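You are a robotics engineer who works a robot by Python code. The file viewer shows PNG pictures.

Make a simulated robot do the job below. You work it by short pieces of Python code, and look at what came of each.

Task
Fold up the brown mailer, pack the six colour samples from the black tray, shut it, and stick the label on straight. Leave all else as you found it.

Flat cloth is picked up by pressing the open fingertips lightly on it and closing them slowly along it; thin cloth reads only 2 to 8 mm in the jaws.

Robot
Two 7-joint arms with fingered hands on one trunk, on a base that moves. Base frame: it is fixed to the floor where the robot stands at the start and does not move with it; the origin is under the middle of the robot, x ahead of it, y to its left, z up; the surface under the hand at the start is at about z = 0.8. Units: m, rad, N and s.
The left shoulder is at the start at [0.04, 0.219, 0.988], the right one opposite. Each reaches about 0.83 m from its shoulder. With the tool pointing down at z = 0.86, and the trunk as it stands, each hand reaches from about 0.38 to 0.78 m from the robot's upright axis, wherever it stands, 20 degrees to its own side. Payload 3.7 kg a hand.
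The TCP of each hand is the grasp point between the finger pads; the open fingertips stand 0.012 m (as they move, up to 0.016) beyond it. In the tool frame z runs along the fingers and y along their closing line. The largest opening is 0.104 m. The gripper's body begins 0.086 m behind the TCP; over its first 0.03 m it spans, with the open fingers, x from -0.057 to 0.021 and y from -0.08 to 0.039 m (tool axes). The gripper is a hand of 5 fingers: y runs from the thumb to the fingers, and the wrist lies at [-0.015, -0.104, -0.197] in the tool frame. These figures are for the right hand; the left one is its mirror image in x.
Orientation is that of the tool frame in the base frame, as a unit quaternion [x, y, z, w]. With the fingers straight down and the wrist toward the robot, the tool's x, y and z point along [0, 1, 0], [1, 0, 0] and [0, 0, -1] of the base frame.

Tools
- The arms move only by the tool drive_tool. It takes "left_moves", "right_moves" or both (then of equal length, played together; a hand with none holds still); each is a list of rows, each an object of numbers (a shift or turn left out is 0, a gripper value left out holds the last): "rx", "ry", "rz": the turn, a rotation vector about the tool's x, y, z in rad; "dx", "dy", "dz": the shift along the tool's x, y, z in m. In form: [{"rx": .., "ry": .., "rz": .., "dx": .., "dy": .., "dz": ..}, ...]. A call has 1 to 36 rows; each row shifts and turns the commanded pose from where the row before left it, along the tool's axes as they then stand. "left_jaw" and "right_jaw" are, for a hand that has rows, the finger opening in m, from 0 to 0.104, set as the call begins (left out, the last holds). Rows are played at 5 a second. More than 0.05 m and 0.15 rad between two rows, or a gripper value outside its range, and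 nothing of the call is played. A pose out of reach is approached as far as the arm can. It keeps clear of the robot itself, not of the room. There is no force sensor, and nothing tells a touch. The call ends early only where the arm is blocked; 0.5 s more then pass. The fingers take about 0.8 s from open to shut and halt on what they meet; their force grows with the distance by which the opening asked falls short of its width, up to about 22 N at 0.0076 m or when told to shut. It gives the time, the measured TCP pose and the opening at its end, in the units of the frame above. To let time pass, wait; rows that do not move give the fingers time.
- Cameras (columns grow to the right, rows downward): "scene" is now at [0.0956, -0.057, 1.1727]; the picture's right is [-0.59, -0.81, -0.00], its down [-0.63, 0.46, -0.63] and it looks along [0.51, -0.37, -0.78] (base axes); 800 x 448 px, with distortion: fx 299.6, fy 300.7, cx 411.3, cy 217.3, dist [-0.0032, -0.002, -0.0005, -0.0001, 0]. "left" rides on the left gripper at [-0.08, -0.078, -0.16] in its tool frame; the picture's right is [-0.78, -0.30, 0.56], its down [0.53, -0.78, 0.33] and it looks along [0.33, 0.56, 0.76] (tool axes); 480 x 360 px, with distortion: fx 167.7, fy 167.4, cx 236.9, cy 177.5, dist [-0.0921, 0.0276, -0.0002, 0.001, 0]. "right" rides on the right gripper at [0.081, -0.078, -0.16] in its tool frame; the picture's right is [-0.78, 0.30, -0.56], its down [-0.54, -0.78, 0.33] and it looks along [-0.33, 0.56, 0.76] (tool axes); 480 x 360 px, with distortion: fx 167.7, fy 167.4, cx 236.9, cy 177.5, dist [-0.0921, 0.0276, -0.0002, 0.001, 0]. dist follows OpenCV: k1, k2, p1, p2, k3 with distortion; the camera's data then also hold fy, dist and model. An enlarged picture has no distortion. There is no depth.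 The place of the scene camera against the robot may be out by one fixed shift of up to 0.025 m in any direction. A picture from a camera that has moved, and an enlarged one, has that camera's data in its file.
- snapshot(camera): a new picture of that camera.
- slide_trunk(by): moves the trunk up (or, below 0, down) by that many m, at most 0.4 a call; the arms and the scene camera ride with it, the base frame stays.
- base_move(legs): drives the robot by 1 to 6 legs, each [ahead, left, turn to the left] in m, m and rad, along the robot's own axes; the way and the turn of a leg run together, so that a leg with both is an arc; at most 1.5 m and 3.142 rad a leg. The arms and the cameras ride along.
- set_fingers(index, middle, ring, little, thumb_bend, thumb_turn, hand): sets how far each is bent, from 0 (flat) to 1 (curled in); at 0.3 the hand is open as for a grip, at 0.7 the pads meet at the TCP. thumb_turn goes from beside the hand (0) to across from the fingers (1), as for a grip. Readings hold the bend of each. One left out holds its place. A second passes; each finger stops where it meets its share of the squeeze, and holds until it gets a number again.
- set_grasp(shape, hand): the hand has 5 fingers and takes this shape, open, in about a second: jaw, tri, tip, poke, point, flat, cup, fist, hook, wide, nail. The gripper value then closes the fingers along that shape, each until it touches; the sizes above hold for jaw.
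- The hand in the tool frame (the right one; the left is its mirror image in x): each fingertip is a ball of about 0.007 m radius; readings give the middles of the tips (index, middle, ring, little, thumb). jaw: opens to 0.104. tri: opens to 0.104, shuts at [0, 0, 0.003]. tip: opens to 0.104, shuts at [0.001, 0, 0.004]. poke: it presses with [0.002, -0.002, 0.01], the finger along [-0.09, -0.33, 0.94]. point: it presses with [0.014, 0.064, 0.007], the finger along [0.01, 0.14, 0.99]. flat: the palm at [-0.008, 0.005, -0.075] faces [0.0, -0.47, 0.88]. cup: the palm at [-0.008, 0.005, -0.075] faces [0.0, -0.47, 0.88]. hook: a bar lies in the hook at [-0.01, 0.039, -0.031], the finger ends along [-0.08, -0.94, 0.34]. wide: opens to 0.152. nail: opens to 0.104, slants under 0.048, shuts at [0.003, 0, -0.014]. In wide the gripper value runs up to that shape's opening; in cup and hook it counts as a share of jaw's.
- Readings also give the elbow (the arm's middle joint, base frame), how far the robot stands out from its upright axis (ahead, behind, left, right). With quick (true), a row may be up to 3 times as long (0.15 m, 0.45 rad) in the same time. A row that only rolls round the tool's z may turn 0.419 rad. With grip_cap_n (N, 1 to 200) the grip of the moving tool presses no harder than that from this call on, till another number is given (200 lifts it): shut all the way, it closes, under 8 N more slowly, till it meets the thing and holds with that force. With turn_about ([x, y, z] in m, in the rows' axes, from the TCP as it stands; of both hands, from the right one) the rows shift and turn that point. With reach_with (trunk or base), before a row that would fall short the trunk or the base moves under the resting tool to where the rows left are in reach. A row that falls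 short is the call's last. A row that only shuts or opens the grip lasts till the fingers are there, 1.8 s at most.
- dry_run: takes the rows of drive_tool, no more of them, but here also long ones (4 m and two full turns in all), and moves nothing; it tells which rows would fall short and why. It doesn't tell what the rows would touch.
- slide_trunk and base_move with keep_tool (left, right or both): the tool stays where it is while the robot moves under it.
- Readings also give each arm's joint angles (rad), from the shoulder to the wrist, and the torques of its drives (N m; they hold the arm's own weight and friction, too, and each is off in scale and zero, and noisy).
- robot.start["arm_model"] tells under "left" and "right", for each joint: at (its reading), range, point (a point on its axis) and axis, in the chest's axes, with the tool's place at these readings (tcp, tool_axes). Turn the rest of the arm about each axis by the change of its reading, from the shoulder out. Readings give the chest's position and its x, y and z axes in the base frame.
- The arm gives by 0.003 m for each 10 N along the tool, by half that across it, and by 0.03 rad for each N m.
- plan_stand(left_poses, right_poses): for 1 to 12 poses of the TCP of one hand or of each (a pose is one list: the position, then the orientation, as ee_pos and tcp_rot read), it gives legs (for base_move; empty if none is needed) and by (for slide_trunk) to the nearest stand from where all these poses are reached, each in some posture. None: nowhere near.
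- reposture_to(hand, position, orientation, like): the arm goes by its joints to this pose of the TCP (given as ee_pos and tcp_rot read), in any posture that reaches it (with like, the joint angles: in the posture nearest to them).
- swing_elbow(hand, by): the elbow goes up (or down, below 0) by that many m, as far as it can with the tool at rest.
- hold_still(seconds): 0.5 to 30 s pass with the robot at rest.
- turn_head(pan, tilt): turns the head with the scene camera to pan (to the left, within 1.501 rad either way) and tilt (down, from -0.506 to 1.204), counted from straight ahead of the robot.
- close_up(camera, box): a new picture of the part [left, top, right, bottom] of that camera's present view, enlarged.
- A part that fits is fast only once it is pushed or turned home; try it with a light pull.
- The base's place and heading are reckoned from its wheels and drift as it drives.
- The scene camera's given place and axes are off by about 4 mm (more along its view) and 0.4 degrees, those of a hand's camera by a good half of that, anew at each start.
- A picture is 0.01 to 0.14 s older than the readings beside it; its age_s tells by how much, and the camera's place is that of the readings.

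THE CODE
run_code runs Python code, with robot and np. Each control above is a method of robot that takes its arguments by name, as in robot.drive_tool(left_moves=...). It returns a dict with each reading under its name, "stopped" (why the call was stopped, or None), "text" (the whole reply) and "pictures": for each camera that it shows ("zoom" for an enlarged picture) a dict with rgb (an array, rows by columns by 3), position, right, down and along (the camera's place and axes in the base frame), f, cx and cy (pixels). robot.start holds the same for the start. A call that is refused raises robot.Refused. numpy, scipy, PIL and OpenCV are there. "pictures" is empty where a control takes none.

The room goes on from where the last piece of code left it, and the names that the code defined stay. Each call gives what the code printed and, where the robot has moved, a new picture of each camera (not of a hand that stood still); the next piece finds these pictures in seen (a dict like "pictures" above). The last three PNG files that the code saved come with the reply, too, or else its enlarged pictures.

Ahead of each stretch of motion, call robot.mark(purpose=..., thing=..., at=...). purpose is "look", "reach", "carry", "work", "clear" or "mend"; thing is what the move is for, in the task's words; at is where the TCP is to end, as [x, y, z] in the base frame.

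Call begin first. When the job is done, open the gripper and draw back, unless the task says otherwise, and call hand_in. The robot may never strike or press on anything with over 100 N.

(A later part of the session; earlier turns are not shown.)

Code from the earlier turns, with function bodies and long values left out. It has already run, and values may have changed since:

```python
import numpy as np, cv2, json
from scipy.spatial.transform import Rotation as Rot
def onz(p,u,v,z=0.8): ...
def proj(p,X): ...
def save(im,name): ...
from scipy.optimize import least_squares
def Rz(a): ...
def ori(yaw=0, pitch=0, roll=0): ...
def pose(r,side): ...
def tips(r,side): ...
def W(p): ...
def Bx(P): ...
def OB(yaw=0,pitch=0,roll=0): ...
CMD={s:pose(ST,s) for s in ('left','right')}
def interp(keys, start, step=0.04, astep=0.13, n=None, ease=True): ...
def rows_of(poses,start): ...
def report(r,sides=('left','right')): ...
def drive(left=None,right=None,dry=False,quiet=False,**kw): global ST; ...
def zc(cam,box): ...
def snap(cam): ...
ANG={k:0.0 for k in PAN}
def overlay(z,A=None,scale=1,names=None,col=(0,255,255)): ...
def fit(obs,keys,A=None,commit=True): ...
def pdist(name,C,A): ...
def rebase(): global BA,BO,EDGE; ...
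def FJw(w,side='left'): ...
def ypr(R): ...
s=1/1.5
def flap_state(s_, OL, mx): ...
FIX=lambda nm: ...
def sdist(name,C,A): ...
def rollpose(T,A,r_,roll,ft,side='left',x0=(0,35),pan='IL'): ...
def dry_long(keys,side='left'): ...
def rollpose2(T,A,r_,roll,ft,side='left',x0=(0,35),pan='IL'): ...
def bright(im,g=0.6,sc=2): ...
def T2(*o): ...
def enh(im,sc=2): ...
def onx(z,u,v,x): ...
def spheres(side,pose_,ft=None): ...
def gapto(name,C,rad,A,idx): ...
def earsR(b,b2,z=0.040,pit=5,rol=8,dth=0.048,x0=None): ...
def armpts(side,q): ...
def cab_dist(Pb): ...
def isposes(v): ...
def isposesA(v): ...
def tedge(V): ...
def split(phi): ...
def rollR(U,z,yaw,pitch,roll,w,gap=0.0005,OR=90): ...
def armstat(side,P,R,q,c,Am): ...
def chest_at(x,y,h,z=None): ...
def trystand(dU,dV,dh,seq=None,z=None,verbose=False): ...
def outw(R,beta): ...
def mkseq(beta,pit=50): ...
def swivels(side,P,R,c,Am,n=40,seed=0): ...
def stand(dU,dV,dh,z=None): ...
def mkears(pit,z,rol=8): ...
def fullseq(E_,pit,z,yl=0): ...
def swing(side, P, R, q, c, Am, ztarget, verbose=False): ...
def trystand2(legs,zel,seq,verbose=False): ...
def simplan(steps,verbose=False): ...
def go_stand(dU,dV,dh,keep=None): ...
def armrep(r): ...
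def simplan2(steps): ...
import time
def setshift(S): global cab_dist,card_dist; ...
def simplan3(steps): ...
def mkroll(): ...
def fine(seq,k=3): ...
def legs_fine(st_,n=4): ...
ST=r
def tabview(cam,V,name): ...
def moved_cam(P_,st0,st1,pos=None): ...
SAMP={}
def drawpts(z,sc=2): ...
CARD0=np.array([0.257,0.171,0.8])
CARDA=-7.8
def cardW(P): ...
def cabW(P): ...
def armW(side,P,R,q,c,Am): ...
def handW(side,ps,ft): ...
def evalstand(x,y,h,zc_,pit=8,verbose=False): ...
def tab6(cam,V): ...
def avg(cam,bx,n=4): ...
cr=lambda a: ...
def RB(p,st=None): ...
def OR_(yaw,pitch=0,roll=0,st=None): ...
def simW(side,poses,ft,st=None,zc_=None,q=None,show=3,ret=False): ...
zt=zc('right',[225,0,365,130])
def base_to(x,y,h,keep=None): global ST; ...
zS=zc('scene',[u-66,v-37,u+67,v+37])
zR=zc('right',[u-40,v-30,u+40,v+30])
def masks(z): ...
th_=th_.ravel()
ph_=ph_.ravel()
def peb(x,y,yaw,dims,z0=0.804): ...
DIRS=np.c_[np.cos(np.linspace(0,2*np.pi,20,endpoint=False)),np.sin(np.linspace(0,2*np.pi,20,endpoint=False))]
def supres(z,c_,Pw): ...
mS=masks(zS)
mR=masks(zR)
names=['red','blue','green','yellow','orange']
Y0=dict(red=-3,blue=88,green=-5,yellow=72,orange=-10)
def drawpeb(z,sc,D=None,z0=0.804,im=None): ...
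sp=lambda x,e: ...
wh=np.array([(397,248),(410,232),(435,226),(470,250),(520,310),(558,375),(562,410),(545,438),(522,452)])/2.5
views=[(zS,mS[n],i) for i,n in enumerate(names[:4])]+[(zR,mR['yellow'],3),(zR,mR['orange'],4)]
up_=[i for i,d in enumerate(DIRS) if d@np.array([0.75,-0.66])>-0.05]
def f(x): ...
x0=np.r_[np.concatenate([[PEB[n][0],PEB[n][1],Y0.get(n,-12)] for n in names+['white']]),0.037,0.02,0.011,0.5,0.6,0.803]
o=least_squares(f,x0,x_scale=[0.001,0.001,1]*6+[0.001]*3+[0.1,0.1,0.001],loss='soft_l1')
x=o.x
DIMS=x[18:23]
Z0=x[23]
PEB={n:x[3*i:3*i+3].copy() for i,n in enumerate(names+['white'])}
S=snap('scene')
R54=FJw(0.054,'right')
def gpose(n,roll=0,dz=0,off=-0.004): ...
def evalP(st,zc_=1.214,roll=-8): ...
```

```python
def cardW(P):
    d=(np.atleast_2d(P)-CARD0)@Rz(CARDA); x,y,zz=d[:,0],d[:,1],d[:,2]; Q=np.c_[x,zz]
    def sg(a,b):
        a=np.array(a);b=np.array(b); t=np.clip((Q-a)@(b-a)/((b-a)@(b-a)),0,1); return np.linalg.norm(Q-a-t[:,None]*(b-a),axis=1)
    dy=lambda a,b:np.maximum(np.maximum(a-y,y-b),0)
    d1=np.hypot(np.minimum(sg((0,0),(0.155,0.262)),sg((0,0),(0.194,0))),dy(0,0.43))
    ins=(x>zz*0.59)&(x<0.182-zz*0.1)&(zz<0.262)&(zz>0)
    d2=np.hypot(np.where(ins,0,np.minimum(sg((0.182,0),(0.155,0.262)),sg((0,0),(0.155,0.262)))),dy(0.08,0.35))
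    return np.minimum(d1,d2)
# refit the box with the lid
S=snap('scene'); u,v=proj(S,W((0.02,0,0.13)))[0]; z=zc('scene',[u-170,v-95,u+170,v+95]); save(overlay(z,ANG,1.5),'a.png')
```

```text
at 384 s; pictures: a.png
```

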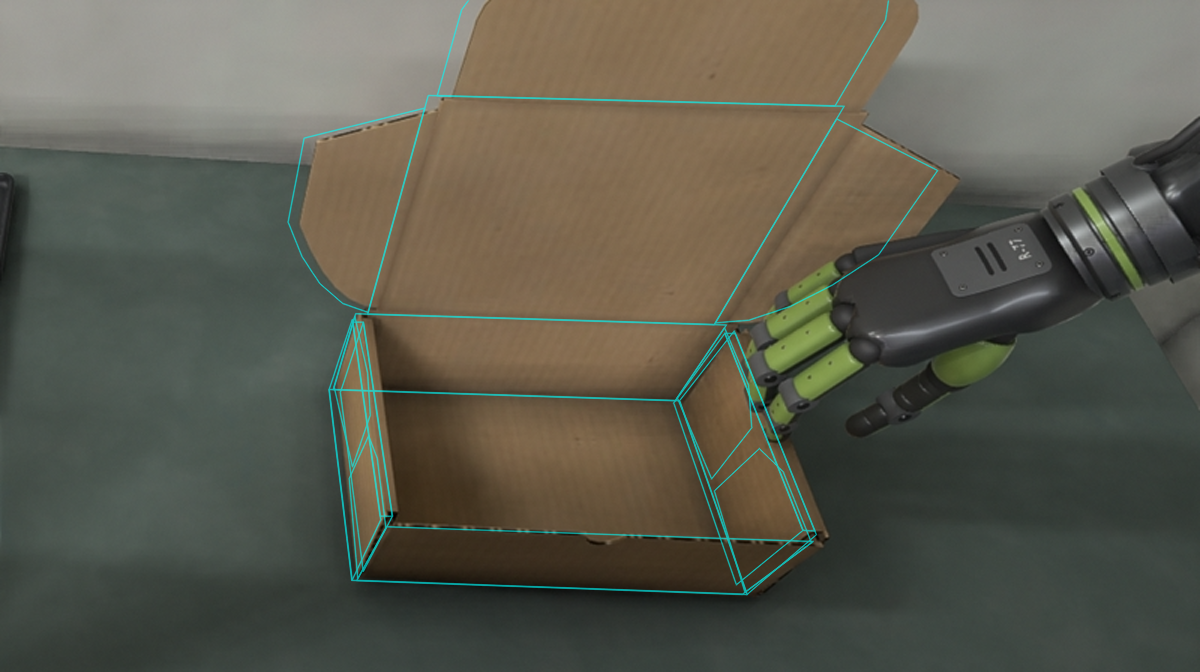

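```python
K=[(W((-0.004,-0.147,0.098)),OB(90,0,0)),(W((-0.022,-0.125,0.122)),OB(90,0,0)),(W((-0.035,-0.02,0.128)),OB(88,0,0))]
P=interp(K,CMD['right'],step=0.035)
robot.mark(purpose='clear',thing='right wall of the mailer',at=P[-1][0].tolist())
r=drive(right=P)
S=snap('scene'); u,v=proj(S,W((0.02,0,0.13)))[0]; z=zc('scene',[u-170,v-95,u+170,v+95]); save(overlay(z,ANG,1.5),'a.png')
zr=snap('right'); save(overlay(zr,ANG,2.5),'b.png')
```

```text
t 385.8
right tcp [-0.0354 -0.0199  0.128 ] meas-cmd mm [-0.4  0.1  0. ] rot [-0.006 -0.004  0.006] w 0.0381 elbow [-0.297 -0.211  0.382] q [ 1.36  1.11 -1.56  1.45 -1.01  1.18  1.79]
   tips [[-0.0409, 0.0048, 0.1235], [-0.0235, 0.0044, 0.1231], [-0.0077, 0.0043, 0.1279], [0.0082, 0.0059, 0.14], [-0.0358, -0.0457, 0.125]]
at 386 s; pictures: scene, right, a.png, b.png
```

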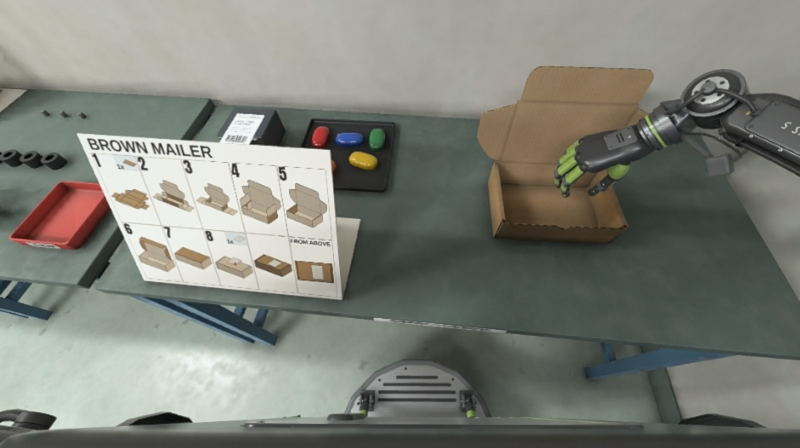

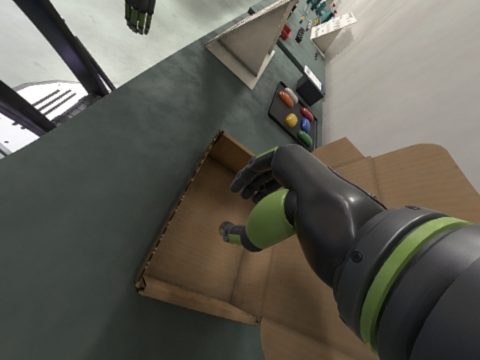

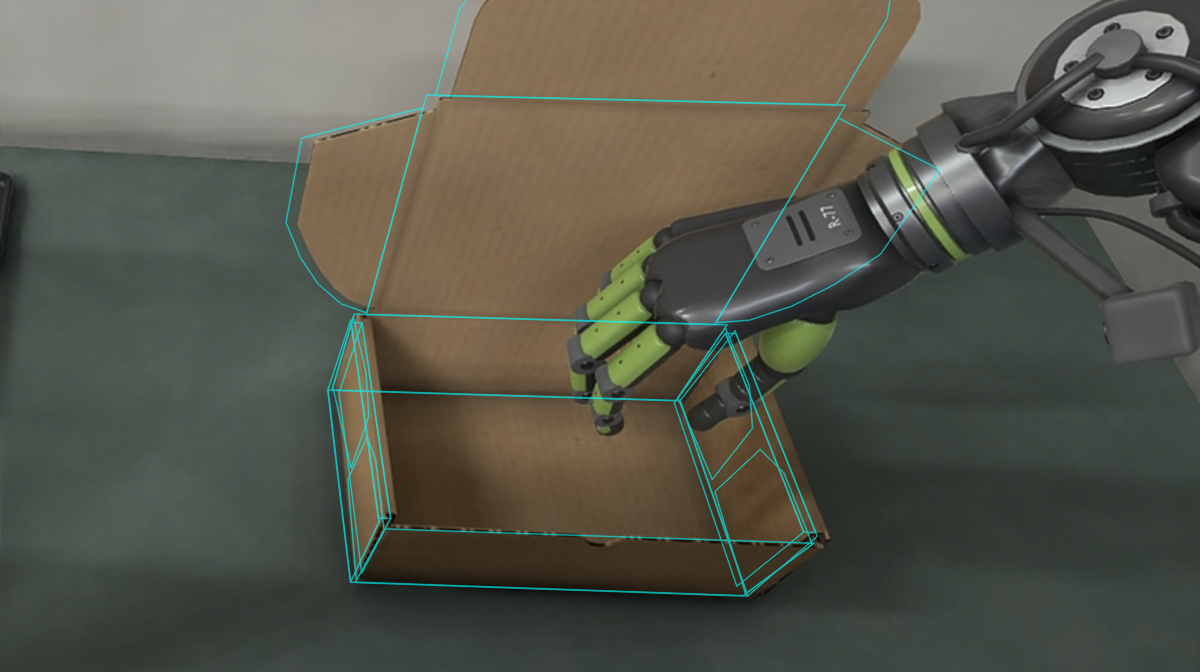

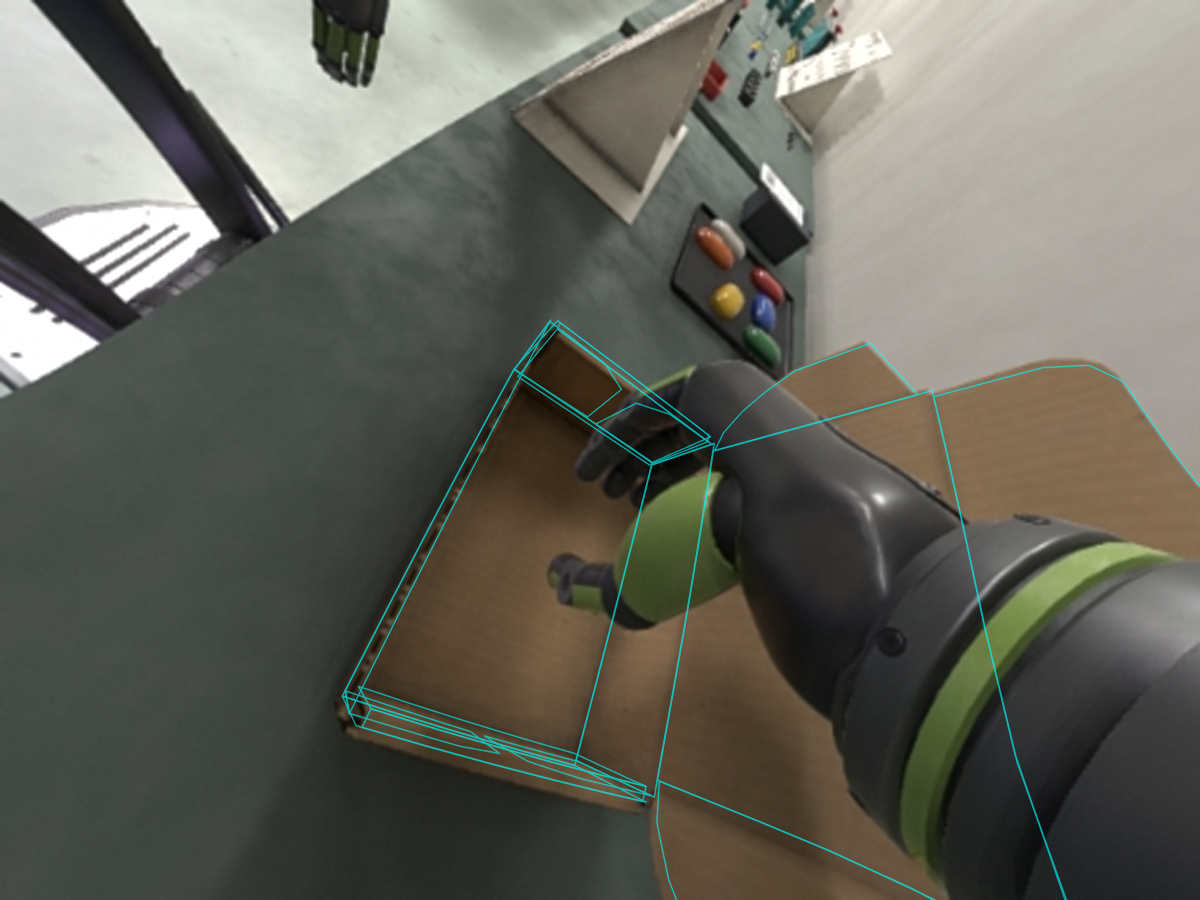

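```python
obs=[(z,356*s,580*s,'base',(-0.079,0.1275)),(z,757*s,595*s,'base',(-0.079,-0.1275)),(z,392*s,526*s,'F',(-0.1525,0.123)),(z,824*s,544*s,'F',(-0.1525,-0.123)),(z,364*s,314*s,'B',(0.1525,0.123)),
     (z,441*s,98*s,'lid',(0.3065,0.115)),(z,867*s,112*s,'lid',(0.3065,-0.115)),(z,313*s,143*s,'DL',(0.277,0.179)),(zr,866/2.5,343/2.5,'DL',(0.277,0.179)),(zr,930/2.5,391/2.5,'lid',(0.3065,0.115)),(zr,343/2.5,712/2.5,'F',(-0.1525,-0.123))]
A=fit(obs,['x','y','yaw','F','B','lid','DL']); rebase()
u,v=proj(zr,np.array([0.65,0.22,0.82]))[0]; zR2=zc('right',[u-40,v-40,u+40,v+40]); save(drawpeb(zR2,2.5,z0=Z0),'b.png')
```

```text
{'x': 0.0008, 'y': -0.0054, 'yaw': -0.7, 'F': 86.0, 'B': 87.5, 'lid': -4.1, 'DL': -0.9} res mm [1.6 1.2 0.4 1.3 0.4 1.1 1.4 0.4 1.  0.4 4. ]
frame [ 0.4554 -0.2897  0.8   ] -4.596423883807703 edge -0.1477001778044867
at 386 s; pictures: b.png
```

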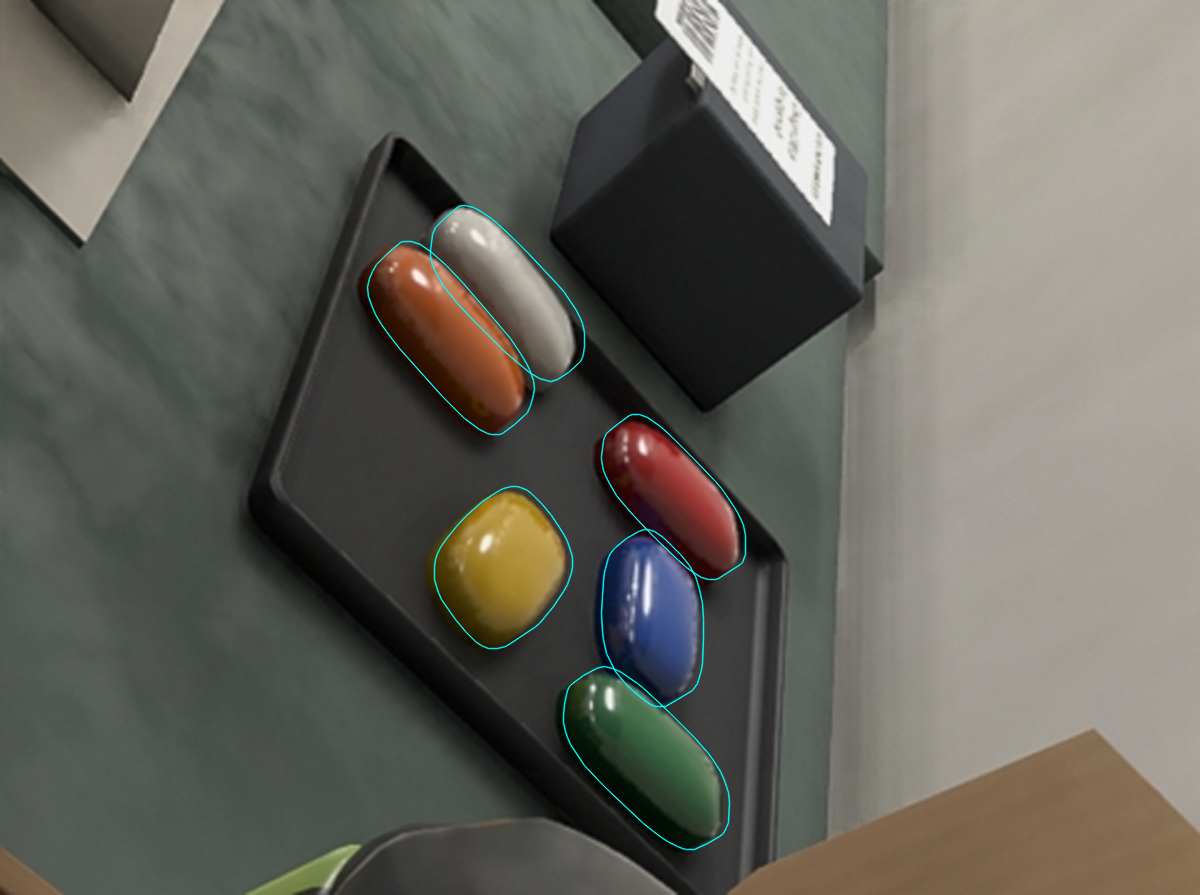

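```python
END={'yellow','blue'}
def gpose(n,roll=0,dz=0):
    x,y,yw=PEB[n]; yaw=yw if n in END else yw+90; off=-0.0025 if n in END else -0.004
    R=ori(yaw,0,0)@Rot.from_rotvec([0,np.radians(roll),0]).as_matrix()
    return (np.array([x,y,0.8125+dz])-R@np.array([off,0,0.0033]),R)
SLOT=dict(yellow=(-0.034,-0.047,0),green=(0.028,-0.066,0),blue=(-0.034,0.047,0),orange=(0.028,-0.004,0),red=(0.028,0.058,0),white=(0.026,-0.004,0.02))
def ppose(n,dz=0):
    U,V,z_=SLOT[n]; R=OB(90,0,0); off=-0.0025 if n in END else -0.004
    return (W((U,V,0.0135+z_+dz))-R@np.array([off,0,0.0033]),R)
def to_tray(n,start):
    g=gpose(n,dz=0.055); Rm=Rot.from_matrix([OB(90,0,0),g[1]]).mean().as_matrix()
    return [(W((-0.022,0.15,0.120)),OB(90,0,0)),(np.array([0.515,0.0,0.915]),Rm),(0.35*np.array([0.515,0.0,0.915])+0.65*g[0]+np.array([0,0,0.012]),g[1]),g]
def to_box(n):
    g=gpose(n,dz=0.055); U,V,z_=SLOT[n]; Rm=Rot.from_matrix([OB(90,0,0),g[1]]).mean().as_matrix(); pp=ppose(n,0.085-z_)
    return [g,(0.35*np.array([0.515,0.0,0.915])+0.65*g[0]+np.array([0,0,0.015]),g[1]),(np.array([0.515,0.0,0.92]),Rm),(W((-0.018,0.15,0.125)),OB(90,0,0)),(W((min(U,0.0),V+0.02,0.120)),OB(90,0,0)),ppose(n,0.06-z_),ppose(n)]
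def lidgap(seg,rad): 
    C=Bx(seg); return min((pdist(n,C,ANG)-rad).min() for n in ('lid','tuck','DL','DR'))
def cycle(st,zc_=1.214,ze=None,verbose=False):
    q=np.array(ST['right_joint angles']); s0=np.array(ST['robot x, y, heading']); cp=pose(ST,'right')
    for t in np.linspace(0.05,1,20):
        c,Am=chest_at(*(s0+t*(np.array(st)-s0)),1.214); q,e,m,pw,seg,rad=armW('right',*cp,q,c,Am)
    c,Am=chest_at(*st,zc_); q,e,m,pw,seg,rad=armW('right',*cp,q,c,Am)
    if ze: q,_=swing('right',*cp,q,c,Am,ze)
    out=[]
    for n in SLOT:
        ps=interp(to_tray(n,cp)+[gpose(n)]+to_box(n)+[(ppose(n,0.06)[0],OB(90,0,0)),(W((min(SLOT[n][0],0),SLOT[n][1]+0.02,0.118)),OB(90,0,0))],cp,step=0.03); cp=ps[-1]; o=[]
        for P,R in ps:
            q0=q; q,e,m,pw,seg,rad=armW('right',P,R,q,c,Am); o.append((e,m,(cardW(seg)-rad).min(),lidgap(seg,rad),np.abs(q-q0).max(),abs(q[5])))
        o=np.array(o); out.append((o[:,0].max(),o[:,1].min(),o[:,2].min(),o[:,3].min(),o[:,4].max(),o[:,5].min()))
        if verbose: print('  ',n,np.round(out[-1],3),q.round(2))
    o=np.array(out); print(st,zc_,ze,'e%.3f m%.2f card%.3f lid%.3f dq%.2f q6min%.2f'%(o[:,0].max(),o[:,1].min(),o[:,2].min(),o[:,3].min(),o[:,4].max(),o[:,5].min()))
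cycle((0.055,0.14,0.55),verbose=True)
for st in [(0.06,0.17,0.4),(0.06,0.2,0.3),(0.05,0.14,0.45)]:
    for ze in (None,0.25): cycle(st,ze=ze)
```

```text
yellow [0.009 0.    0.167 0.037 0.27  0.441] [ 1.05  2.21 -1.88  1.55 -0.46  1.15  0.96]
   green [0.    0.228 0.2   0.003 0.191 0.53 ] [ 1.    2.09 -1.86  1.37 -0.38  1.22  0.92]
   blue [0.    0.362 0.157 0.032 0.198 0.516] [ 0.82  2.2  -1.73  1.88 -0.38  0.85  1.05]
   orange [0.121 0.    0.124 0.014 0.498 0.014] [ 0.78  2.12 -1.71  1.62 -0.28  1.02  0.94]
   red [0.231 0.    0.199 0.014 0.486 0.323] [ 0.24  2.14 -1.42  1.82  0.12  0.82  0.71]
   white [0.174 0.    0.146 0.018 0.195 0.23 ] [ 0.46  2.1  -1.61  1.62 -0.01  0.99  0.74]
(0.055, 0.14, 0.55) 1.214 None e0.231 m0.00 card0.124 lid0.003 dq0.50 q6min0.01
(0.06, 0.17, 0.4) 1.214 None e0.000 m0.07 card0.077 lid0.003 dq0.24 q6min0.60
(0.06, 0.17, 0.4) 1.214 0.25 e0.059 m0.00 card0.086 lid0.003 dq0.97 q6min0.20
(0.06, 0.2, 0.3) 1.214 None e0.003 m0.11 card0.028 lid0.003 dq0.30 q6min0.58
(0.06, 0.2, 0.3) 1.214 0.25 e0.082 m0.00 card0.026 lid0.003 dq0.83 q6min0.27
(0.05, 0.14, 0.45) 1.214 None e0.778 m0.00 card-0.054 lid0.003 dq4.79 q6min0.61
(0.05, 0.14, 0.45) 1.214 0.25 e0.066 m0.00 card0.048 lid0.003 dq0.98 q6min0.21
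at 386 s; pictures: none, as the robot has not moved
```

```python
TILT=Rot.from_rotvec([0,np.radians(-8),0]).as_matrix()
def gpose(n,dz=0):
    x,y,yw=PEB[n]; yaw=yw if n in END else yw+90; off=-0.0025 if n in END else -0.003
    R=ori(yaw,0,0)@TILT
    return (np.array([x,y,0.8125+dz])-R@np.array([off,0,0.0033]),R)
RP_=lambda:OB(90,0,0)@TILT
def ppose(n,dz=0):
    U,V,z_=SLOT[n]; R=RP_(); off=-0.0025 if n in END else -0.003
    return (W((U,V,0.0135+z_+dz))-R@np.array([off,0,0.0033]),R)
MID=np.array([0.515,0.0,0.915])
def to_tray(n,start=None):
    g=gpose(n,dz=0.055); Rm=Rot.from_matrix([RP_(),g[1]]).mean().as_matrix()
    return [(W((-0.018,0.15,0.118)),RP_()),(MID,Rm),(0.35*MID+0.65*g[0]+np.array([0,0,0.012]),g[1]),g]
def to_box(n):
    g=gpose(n,dz=0.045); U,V,z_=SLOT[n]; Rm=Rot.from_matrix([RP_(),g[1]]).mean().as_matrix()
    return [g,(0.35*MID+0.65*g[0]+np.array([0,0,0.02]),g[1]),(MID+np.array([0,0,0.005]),Rm),(W((-0.012,0.15,0.122)),RP_()),(W((0.6*U,V+0.025,0.115)),RP_()),ppose(n,0.06-z_),ppose(n)]
def out_of(n):
    U,V,z_=SLOT[n]; return [ppose(n,0.06-z_),(W((0.6*U,V+0.02,0.112)),RP_())]
def cycle(st,zc_=1.214,names_=None,step=0.035):
    q=np.array(ST['right_joint angles']); s0=np.array(ST['robot x, y, heading']); cp=pose(ST,'right')
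    for t in np.linspace(0.1,1,10):
        c,Am=chest_at(*(s0+t*(np.array(st)-s0)),1.214+t*(zc_-1.214)); q,e,m,pw,seg,rad=armW('right',*cp,q,c,Am)
    o=[]
    for n in (names_ or SLOT):
        ps=interp(to_tray(n)+[gpose(n)]+to_box(n)+out_of(n),cp,step=step); cp=ps[-1]
        for i,(P,R) in enumerate(ps):
            q0=q; q,e,m,pw,seg,rad=armW('right',P,R,q,c,Am)
            if e>0.002: return None
            o.append((m,(cardW(seg)-rad).min(),lidgap(seg,rad) if i%2==0 else 1,np.abs(q-q0).max(),q[3]))
    o=np.array(o); return dict(m=round(o[:,0].min(),2),card=round(o[:,1].min(),3),lid=round(o[:,2].min(),3),dq=round(o[:,3].max(),2),q4=round(o[:,4].min(),2))
rs=np.random.RandomState(2); res=[]; t0_=time.time()
while time.time()-t0_<90:
    y=rs.uniform(0.06,0.24); x=0.046+0.146*y-rs.uniform(0,0.04); st=(round(x,3),round(y,3),round(rs.uniform(0.15,0.6),2)); zc_=rs.choice([1.214,1.214,1.15,1.1])
    o=cycle(st,zc_)
    if o: res.append((st,zc_,o))
print(len(res))
for e in sorted(res,key=lambda e:-min(e[2]['m']/4,e[2]['card'],e[2]['lid']*2,(0.6-e[2]['dq'])/4))[:10]: print(e[0],float(e[1]),{k:float(v) for k,v in e[2].items()})
```

```text
53
(0.058, 0.232, 0.19) 1.214 {'m': 0.18, 'card': 0.048, 'lid': 0.032, 'dq': 0.28, 'q4': 0.34}
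(0.047, 0.229, 0.21) 1.1 {'m': 0.16, 'card': 0.07, 'lid': 0.031, 'dq': 0.23, 'q4': 0.69}
(0.064, 0.232, 0.15) 1.15 {'m': 0.16, 'card': 0.067, 'lid': 0.032, 'dq': 0.24, 'q4': 0.64}
(0.061, 0.227, 0.2) 1.214 {'m': 0.15, 'card': 0.059, 'lid': 0.031, 'dq': 0.27, 'q4': 0.48}
(0.065, 0.232, 0.17) 1.15 {'m': 0.14, 'card': 0.074, 'lid': 0.032, 'dq': 0.23, 'q4': 0.67}
(0.037, 0.196, 0.23) 1.15 {'m': 0.12, 'card': 0.03, 'lid': 0.031, 'dq': 0.35, 'q4': 0.28}
(0.057, 0.226, 0.26) 1.214 {'m': 0.12, 'card': 0.074, 'lid': 0.031, 'dq': 0.24, 'q4': 0.49}
(0.038, 0.199, 0.25) 1.1 {'m': 0.11, 'card': 0.069, 'lid': 0.026, 'dq': 0.27, 'q4': 0.59}
(0.04, 0.226, 0.34) 1.1 {'m': 0.11, 'card': 0.085, 'lid': 0.025, 'dq': 0.2, 'q4': 0.73}
(0.054, 0.231, 0.29) 1.15 {'m': 0.11, 'card': 0.085, 'lid': 0.032, 'dq': 0.2, 'q4': 0.66}
at 386 s; pictures: none, as the robot has not moved
```

```python
for y in (0.23,0.26,0.29):
    for h_ in (0.12,0.2,0.28,0.36):
        st=(round(0.04+0.146*y,3),y,h_); o=cycle(st,1.214); print(st,o and {k:float(v) for k,v in o.items()})
```

```text
(0.074, 0.23, 0.12) {'m': 0.16, 'card': 0.049, 'lid': 0.031, 'dq': 0.29, 'q4': 0.4}
(0.074, 0.23, 0.2) {'m': 0.09, 'card': 0.081, 'lid': 0.032, 'dq': 0.23, 'q4': 0.55}
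(0.074, 0.23, 0.28) {'m': 0.05, 'card': 0.087, 'lid': 0.031, 'dq': 0.26, 'q4': 0.58}
(0.074, 0.23, 0.36) {'m': 0.03, 'card': 0.088, 'lid': 0.032, 'dq': 0.42, 'q4': 0.58}
(0.078, 0.26, 0.12) None
(0.078, 0.26, 0.2) None
(0.078, 0.26, 0.28) None
(0.078, 0.26, 0.36) None
(0.082, 0.29, 0.12) None
(0.082, 0.29, 0.2) None
(0.082, 0.29, 0.28) None
(0.082, 0.29, 0.36) None
at 386 s; pictures: none, as the robot has not moved
```

```python
PST=(0.06,0.225,0.22); print(cycle(PST))
robot.mark(purpose='reach',thing='colour samples in the black tray',at=list(ST['right_ee_pos']))
r=base_to(*PST,keep='right'); report(r,('right',))
S=snap('scene'); save(drawpeb(S,1.5,z0=Z0,im=overlay(S,ANG,1.5)),'a.png')
zr=snap('right'); u,v=proj(zr,np.array([0.65,0.22,0.82]))[0]; zR2=zc('right',[u-40,v-40,u+40,v+40]); save(drawpeb(zR2,2,z0=Z0),'b.png')
```

```text
{'m': np.float64(0.13), 'card': np.float64(0.065), 'lid': np.float64(0.031), 'dq': np.float64(0.26), 'q4': np.float64(0.51)}
base None 390.8 [0.0566, 0.2209, 0.22]
right tcp [-0.0385 -0.0177  0.1268] meas-cmd mm [0. 0. 0.] rot [-0. -0. -0.] w 0.0381 elbow [-0.286 -0.032  0.425] q [ 1.29  1.78 -1.7   1.26 -0.75  1.42  1.16]
   tips [[-0.0443, 0.007, 0.1226], [-0.0269, 0.0067, 0.122], [-0.011, 0.0067, 0.1267], [0.0049, 0.0084, 0.1388], [-0.0387, -0.0435, 0.1236]]
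at 391 s; pictures: scene, left, a.png, b.png
```

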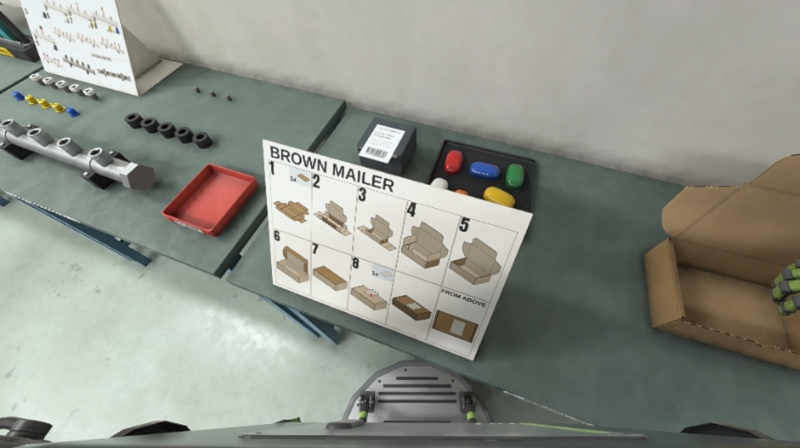

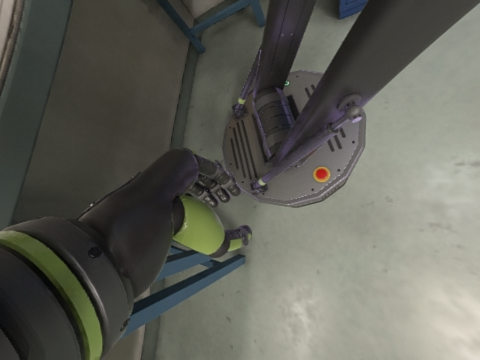

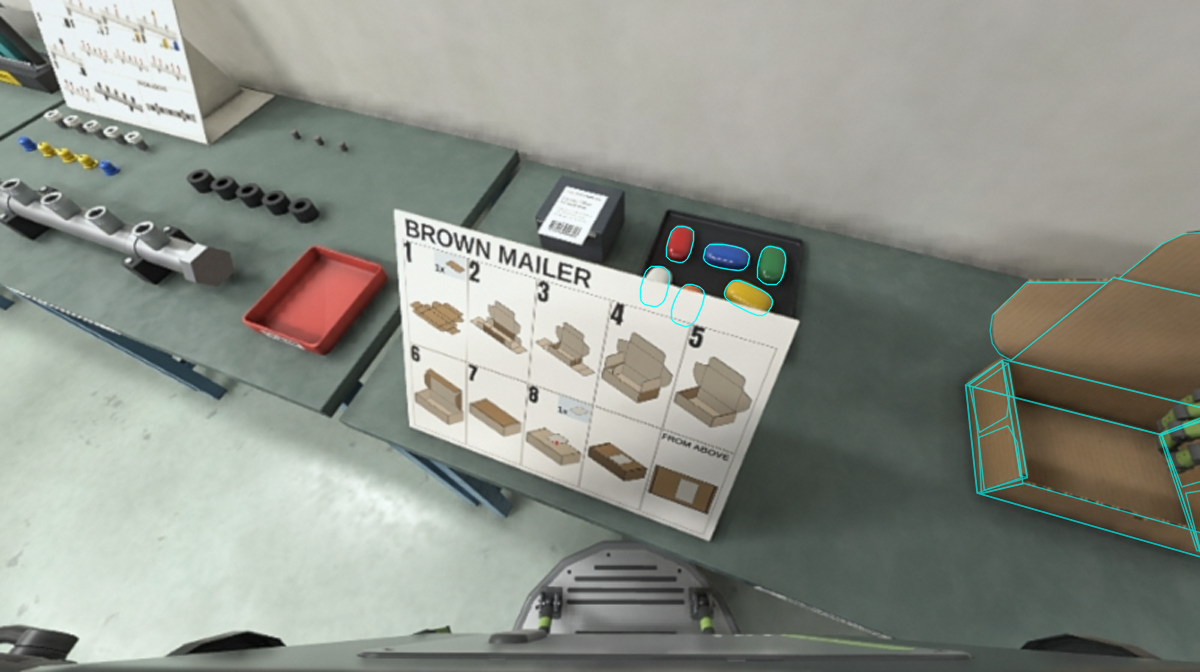

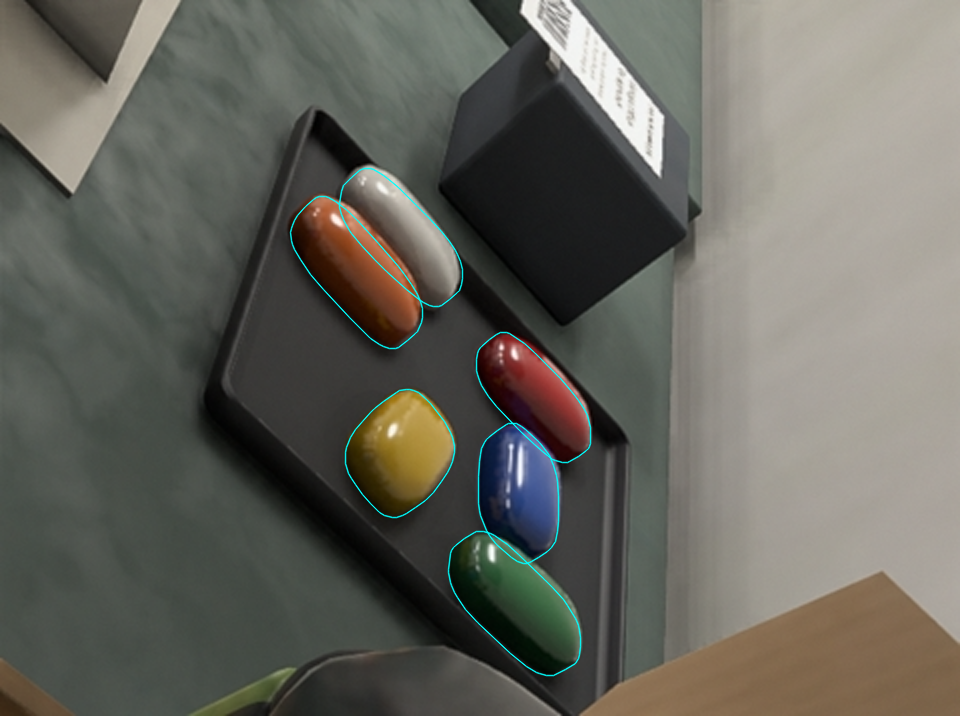

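```python
zlab=zc('scene',[335,108,435,178]); save(bright(zlab['rgb'],0.8,1.5),'a.png')
u,v=proj(zr,np.array([0.72,0.45,0.88]))[0]; zlabR=zc('right',[u-35,v-30,u+35,v+30]); save(bright(zlabR['rgb'],0.8,2.5),'b.png')
n='yellow'; P=interp(to_tray(n),CMD['right'],step=0.04)
print(robot.dry_run(right_moves=rows_of(P+[gpose(n)],CMD['right']))['text'].split('\n')[0])
robot.mark(purpose='reach',thing='yellow colour sample',at=gpose(n)[0].tolist())
r=drive(right=P,right_jaw=0.09)
zr=snap('right'); u,v=proj(zr,np.array([0.65,0.2,0.82]))[0]; zh=zc('right',[u-100,v-90,u+100,v+90]); save(drawpeb(zh,2.5,z0=Z0),'c.png')
```

```text
every row is in reach
t 394.1
right tcp [0.1329 0.4537 0.0718] meas-cmd mm [1.3 1.  1.4] rot [0.001 0.003 0.001] w 0.09 elbow [-0.067  0.124  0.349] q [ 1.27  0.88 -1.61  1.6  -1.74  0.65  2.85]
   tips [[0.1435, 0.5051, 0.0666], [0.1589, 0.5001, 0.0695], [0.1742, 0.4961, 0.075], [0.185, 0.4908, 0.0933], [0.1179, 0.4034, 0.0679]]
at 394 s; pictures: scene, right, a.png, b.png, c.png
```

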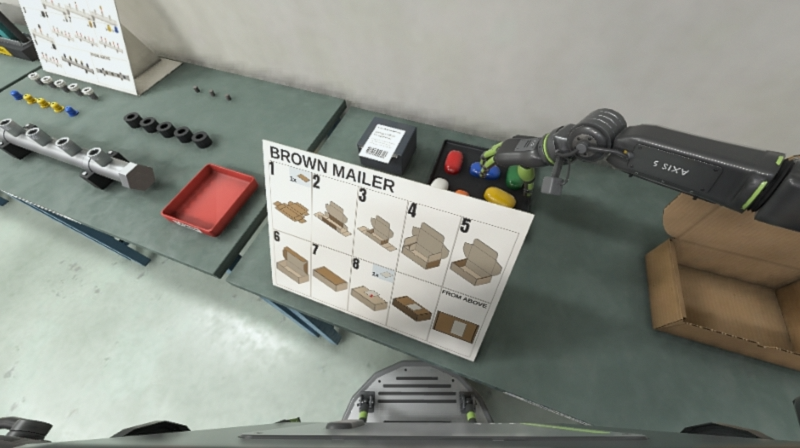

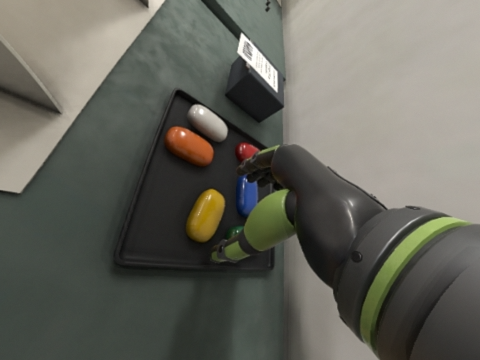

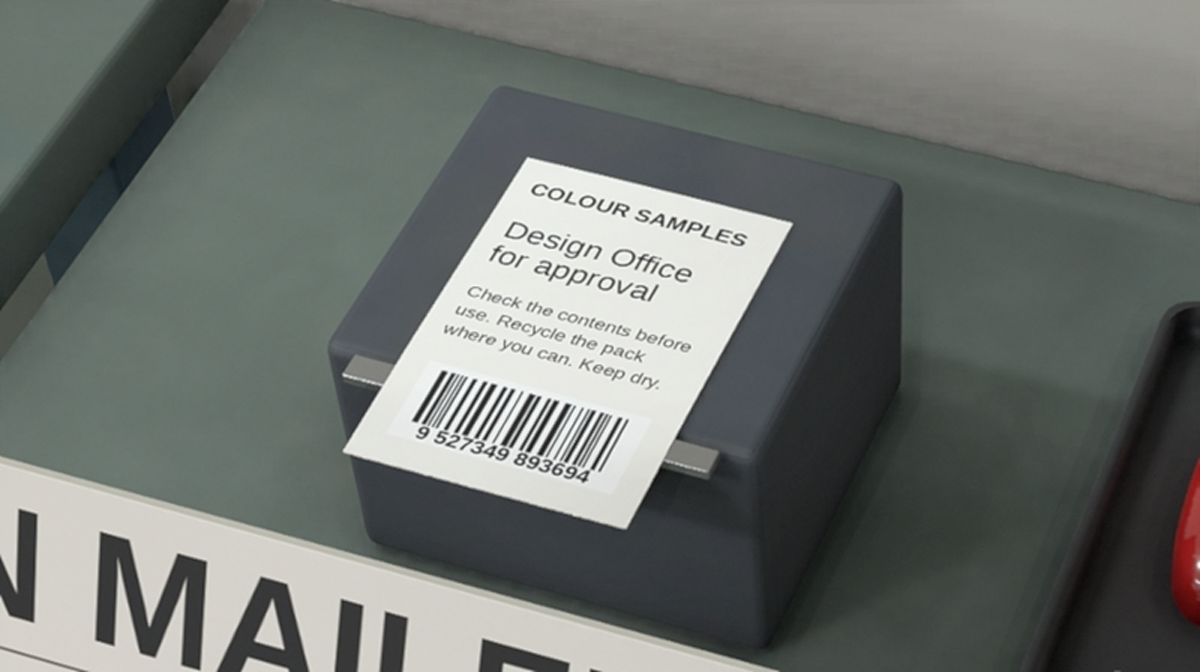

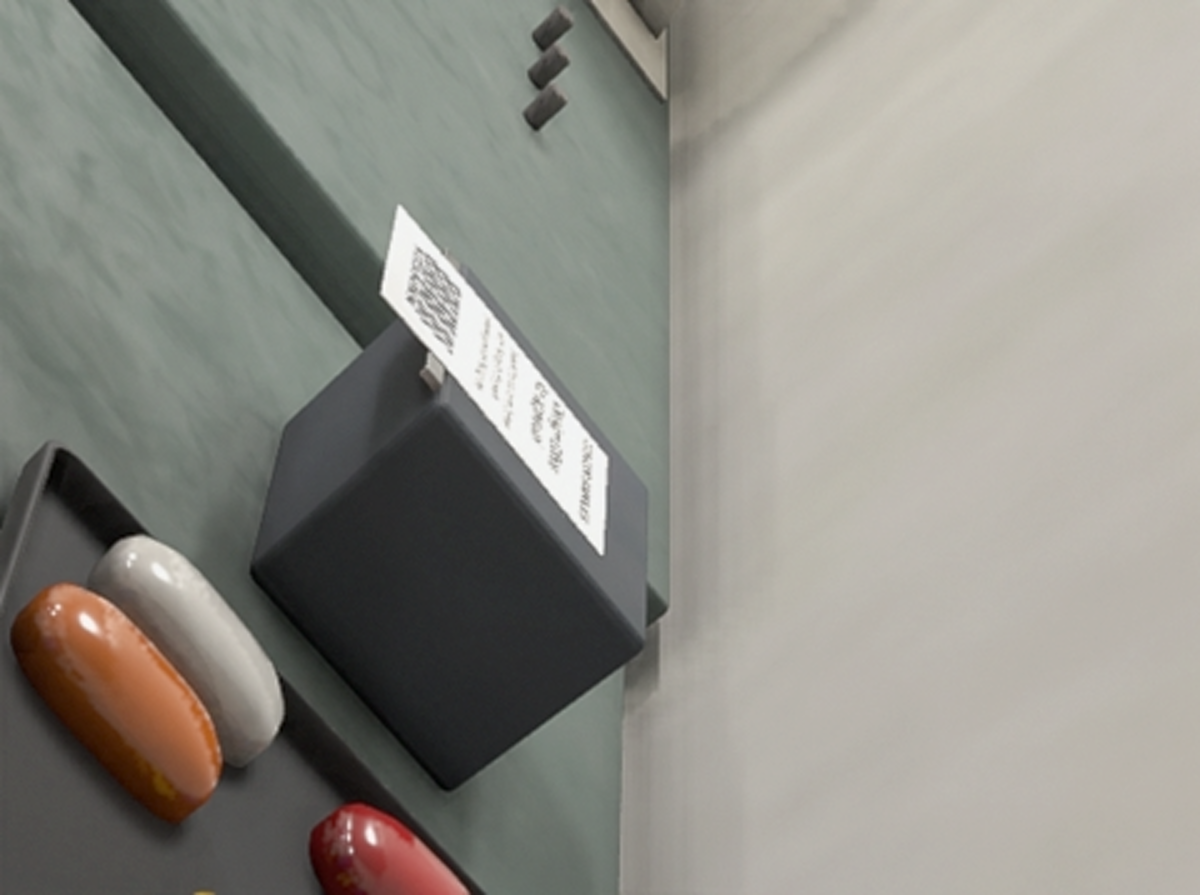

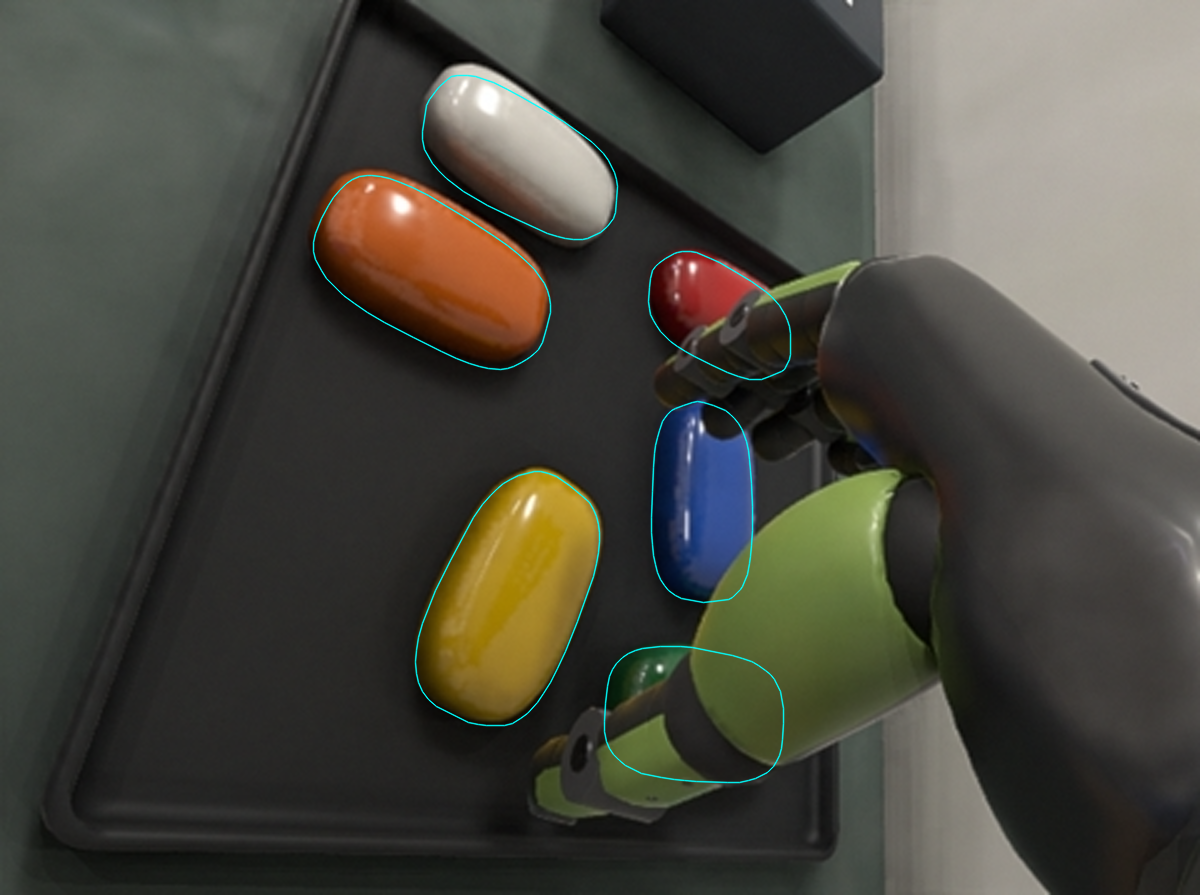

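```python
mh=masks(zh)
wh2=np.array([(424,125),(428,95),(445,70),(470,64),(500,76),(560,120),(605,160),(616,195),(610,225),(590,246),(565,244),(500,208),(440,165)])/2.5
yl2=np.array([(418,650),(430,600),(475,520),(510,478),(540,467),(575,482),(600,515),(598,560),(565,650),(535,705),(500,722),(460,715),(425,690)])/2.5
or2=np.array([(312,235),(325,195),(355,170),(395,172),(460,205),(525,252),(548,290),(545,330),(520,360),(490,364),(420,335),(345,290),(318,262)])/2.5
views=[(zh,yl2,0),(zh,or2,1),(zh,wh2,2)]
def f(x): return np.concatenate([supres(z_,c_,peb(*x[3*i:3*i+3],[x[9],x[10],0.01,0.5,0.62],0.8025)) for z_,c_,i in views])
o=least_squares(f,np.r_[PEB['yellow'],PEB['orange'],PEB['white'],0.037,0.02],x_scale=[0.001,0.001,1]*3+[0.001]*2); print(o.x.round(4),np.abs(o.fun).mean())
sh=o.x[:2]-PEB['yellow'][:2]; print(sh)
for i,n in enumerate(['yellow','orange','white']): PEB[n]=o.x[3*i:3*i+3].copy()
DIMS=np.array([o.x[9],o.x[10],0.01,0.5,0.62]); Z0=0.8025
for n in ('red','blue','green'): PEB[n][:2]+=sh
save(drawpeb(zh,2.5,z0=Z0),'a.png')
print('tray left rim',[onz(zh,u/2.5,v/2.5,0.814).round(3).tolist() for u,v in [(420,10),(620,148),(790,275)]])
```

```text
[  0.6246   0.1505  67.1956   0.588    0.2435 -10.9018   0.614    0.2996 -12.0164   0.0376   0.0208] 0.3800664628897656
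[-0.001   0.0006]
tray left rim [[0.568, 0.335, 0.814], [0.654, 0.326, 0.814], [0.758, 0.31, 0.814]]
at 394 s; pictures: a.png
```

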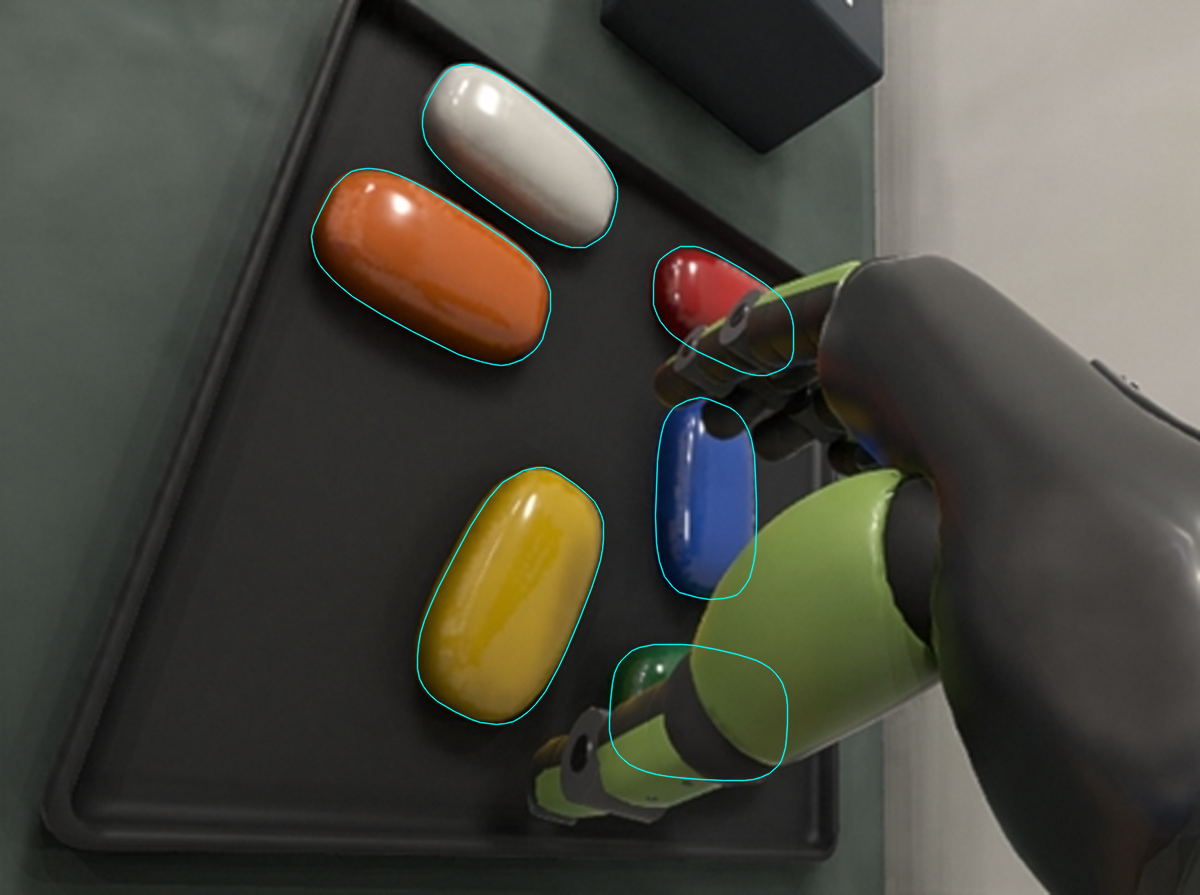

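```python
def brief(r):
    p,R=pose(r,'right'); print('t',r['clock'],r['stopped'],'tcp',p.round(4),'err mm',((p-CMD['right'][0])*1000).round(1),'w',r['right_gripper_width'],'tips',tips(r,'right').round(4).tolist(),'q',np.round(r['right_joint angles'],2))
def handpic(name='a.png',box=(130,110,330,300)):
    z_=zc('right',list(box)); save(bright(z_['rgb'],0.75,2),name); return z_
n='yellow'
r=drive(right=interp([gpose(n,0.012),gpose(n)],CMD['right'],step=0.02),quiet=True); brief(r); handpic('a.png')
```

```text
t 395.3 None tcp [0.625  0.1532 0.815 ] err mm [ 3.1  1.5 -0.4] w 0.09 tips [[0.6405, 0.2034, 0.8097], [0.6553, 0.1969, 0.8126], [0.6702, 0.1915, 0.8181], [0.6805, 0.1852, 0.8364], [0.6054, 0.1045, 0.8111]] q [ 1.18  0.82 -1.65  1.5  -1.77  0.54  2.84]
at 395 s; pictures: scene, right, a.png
```

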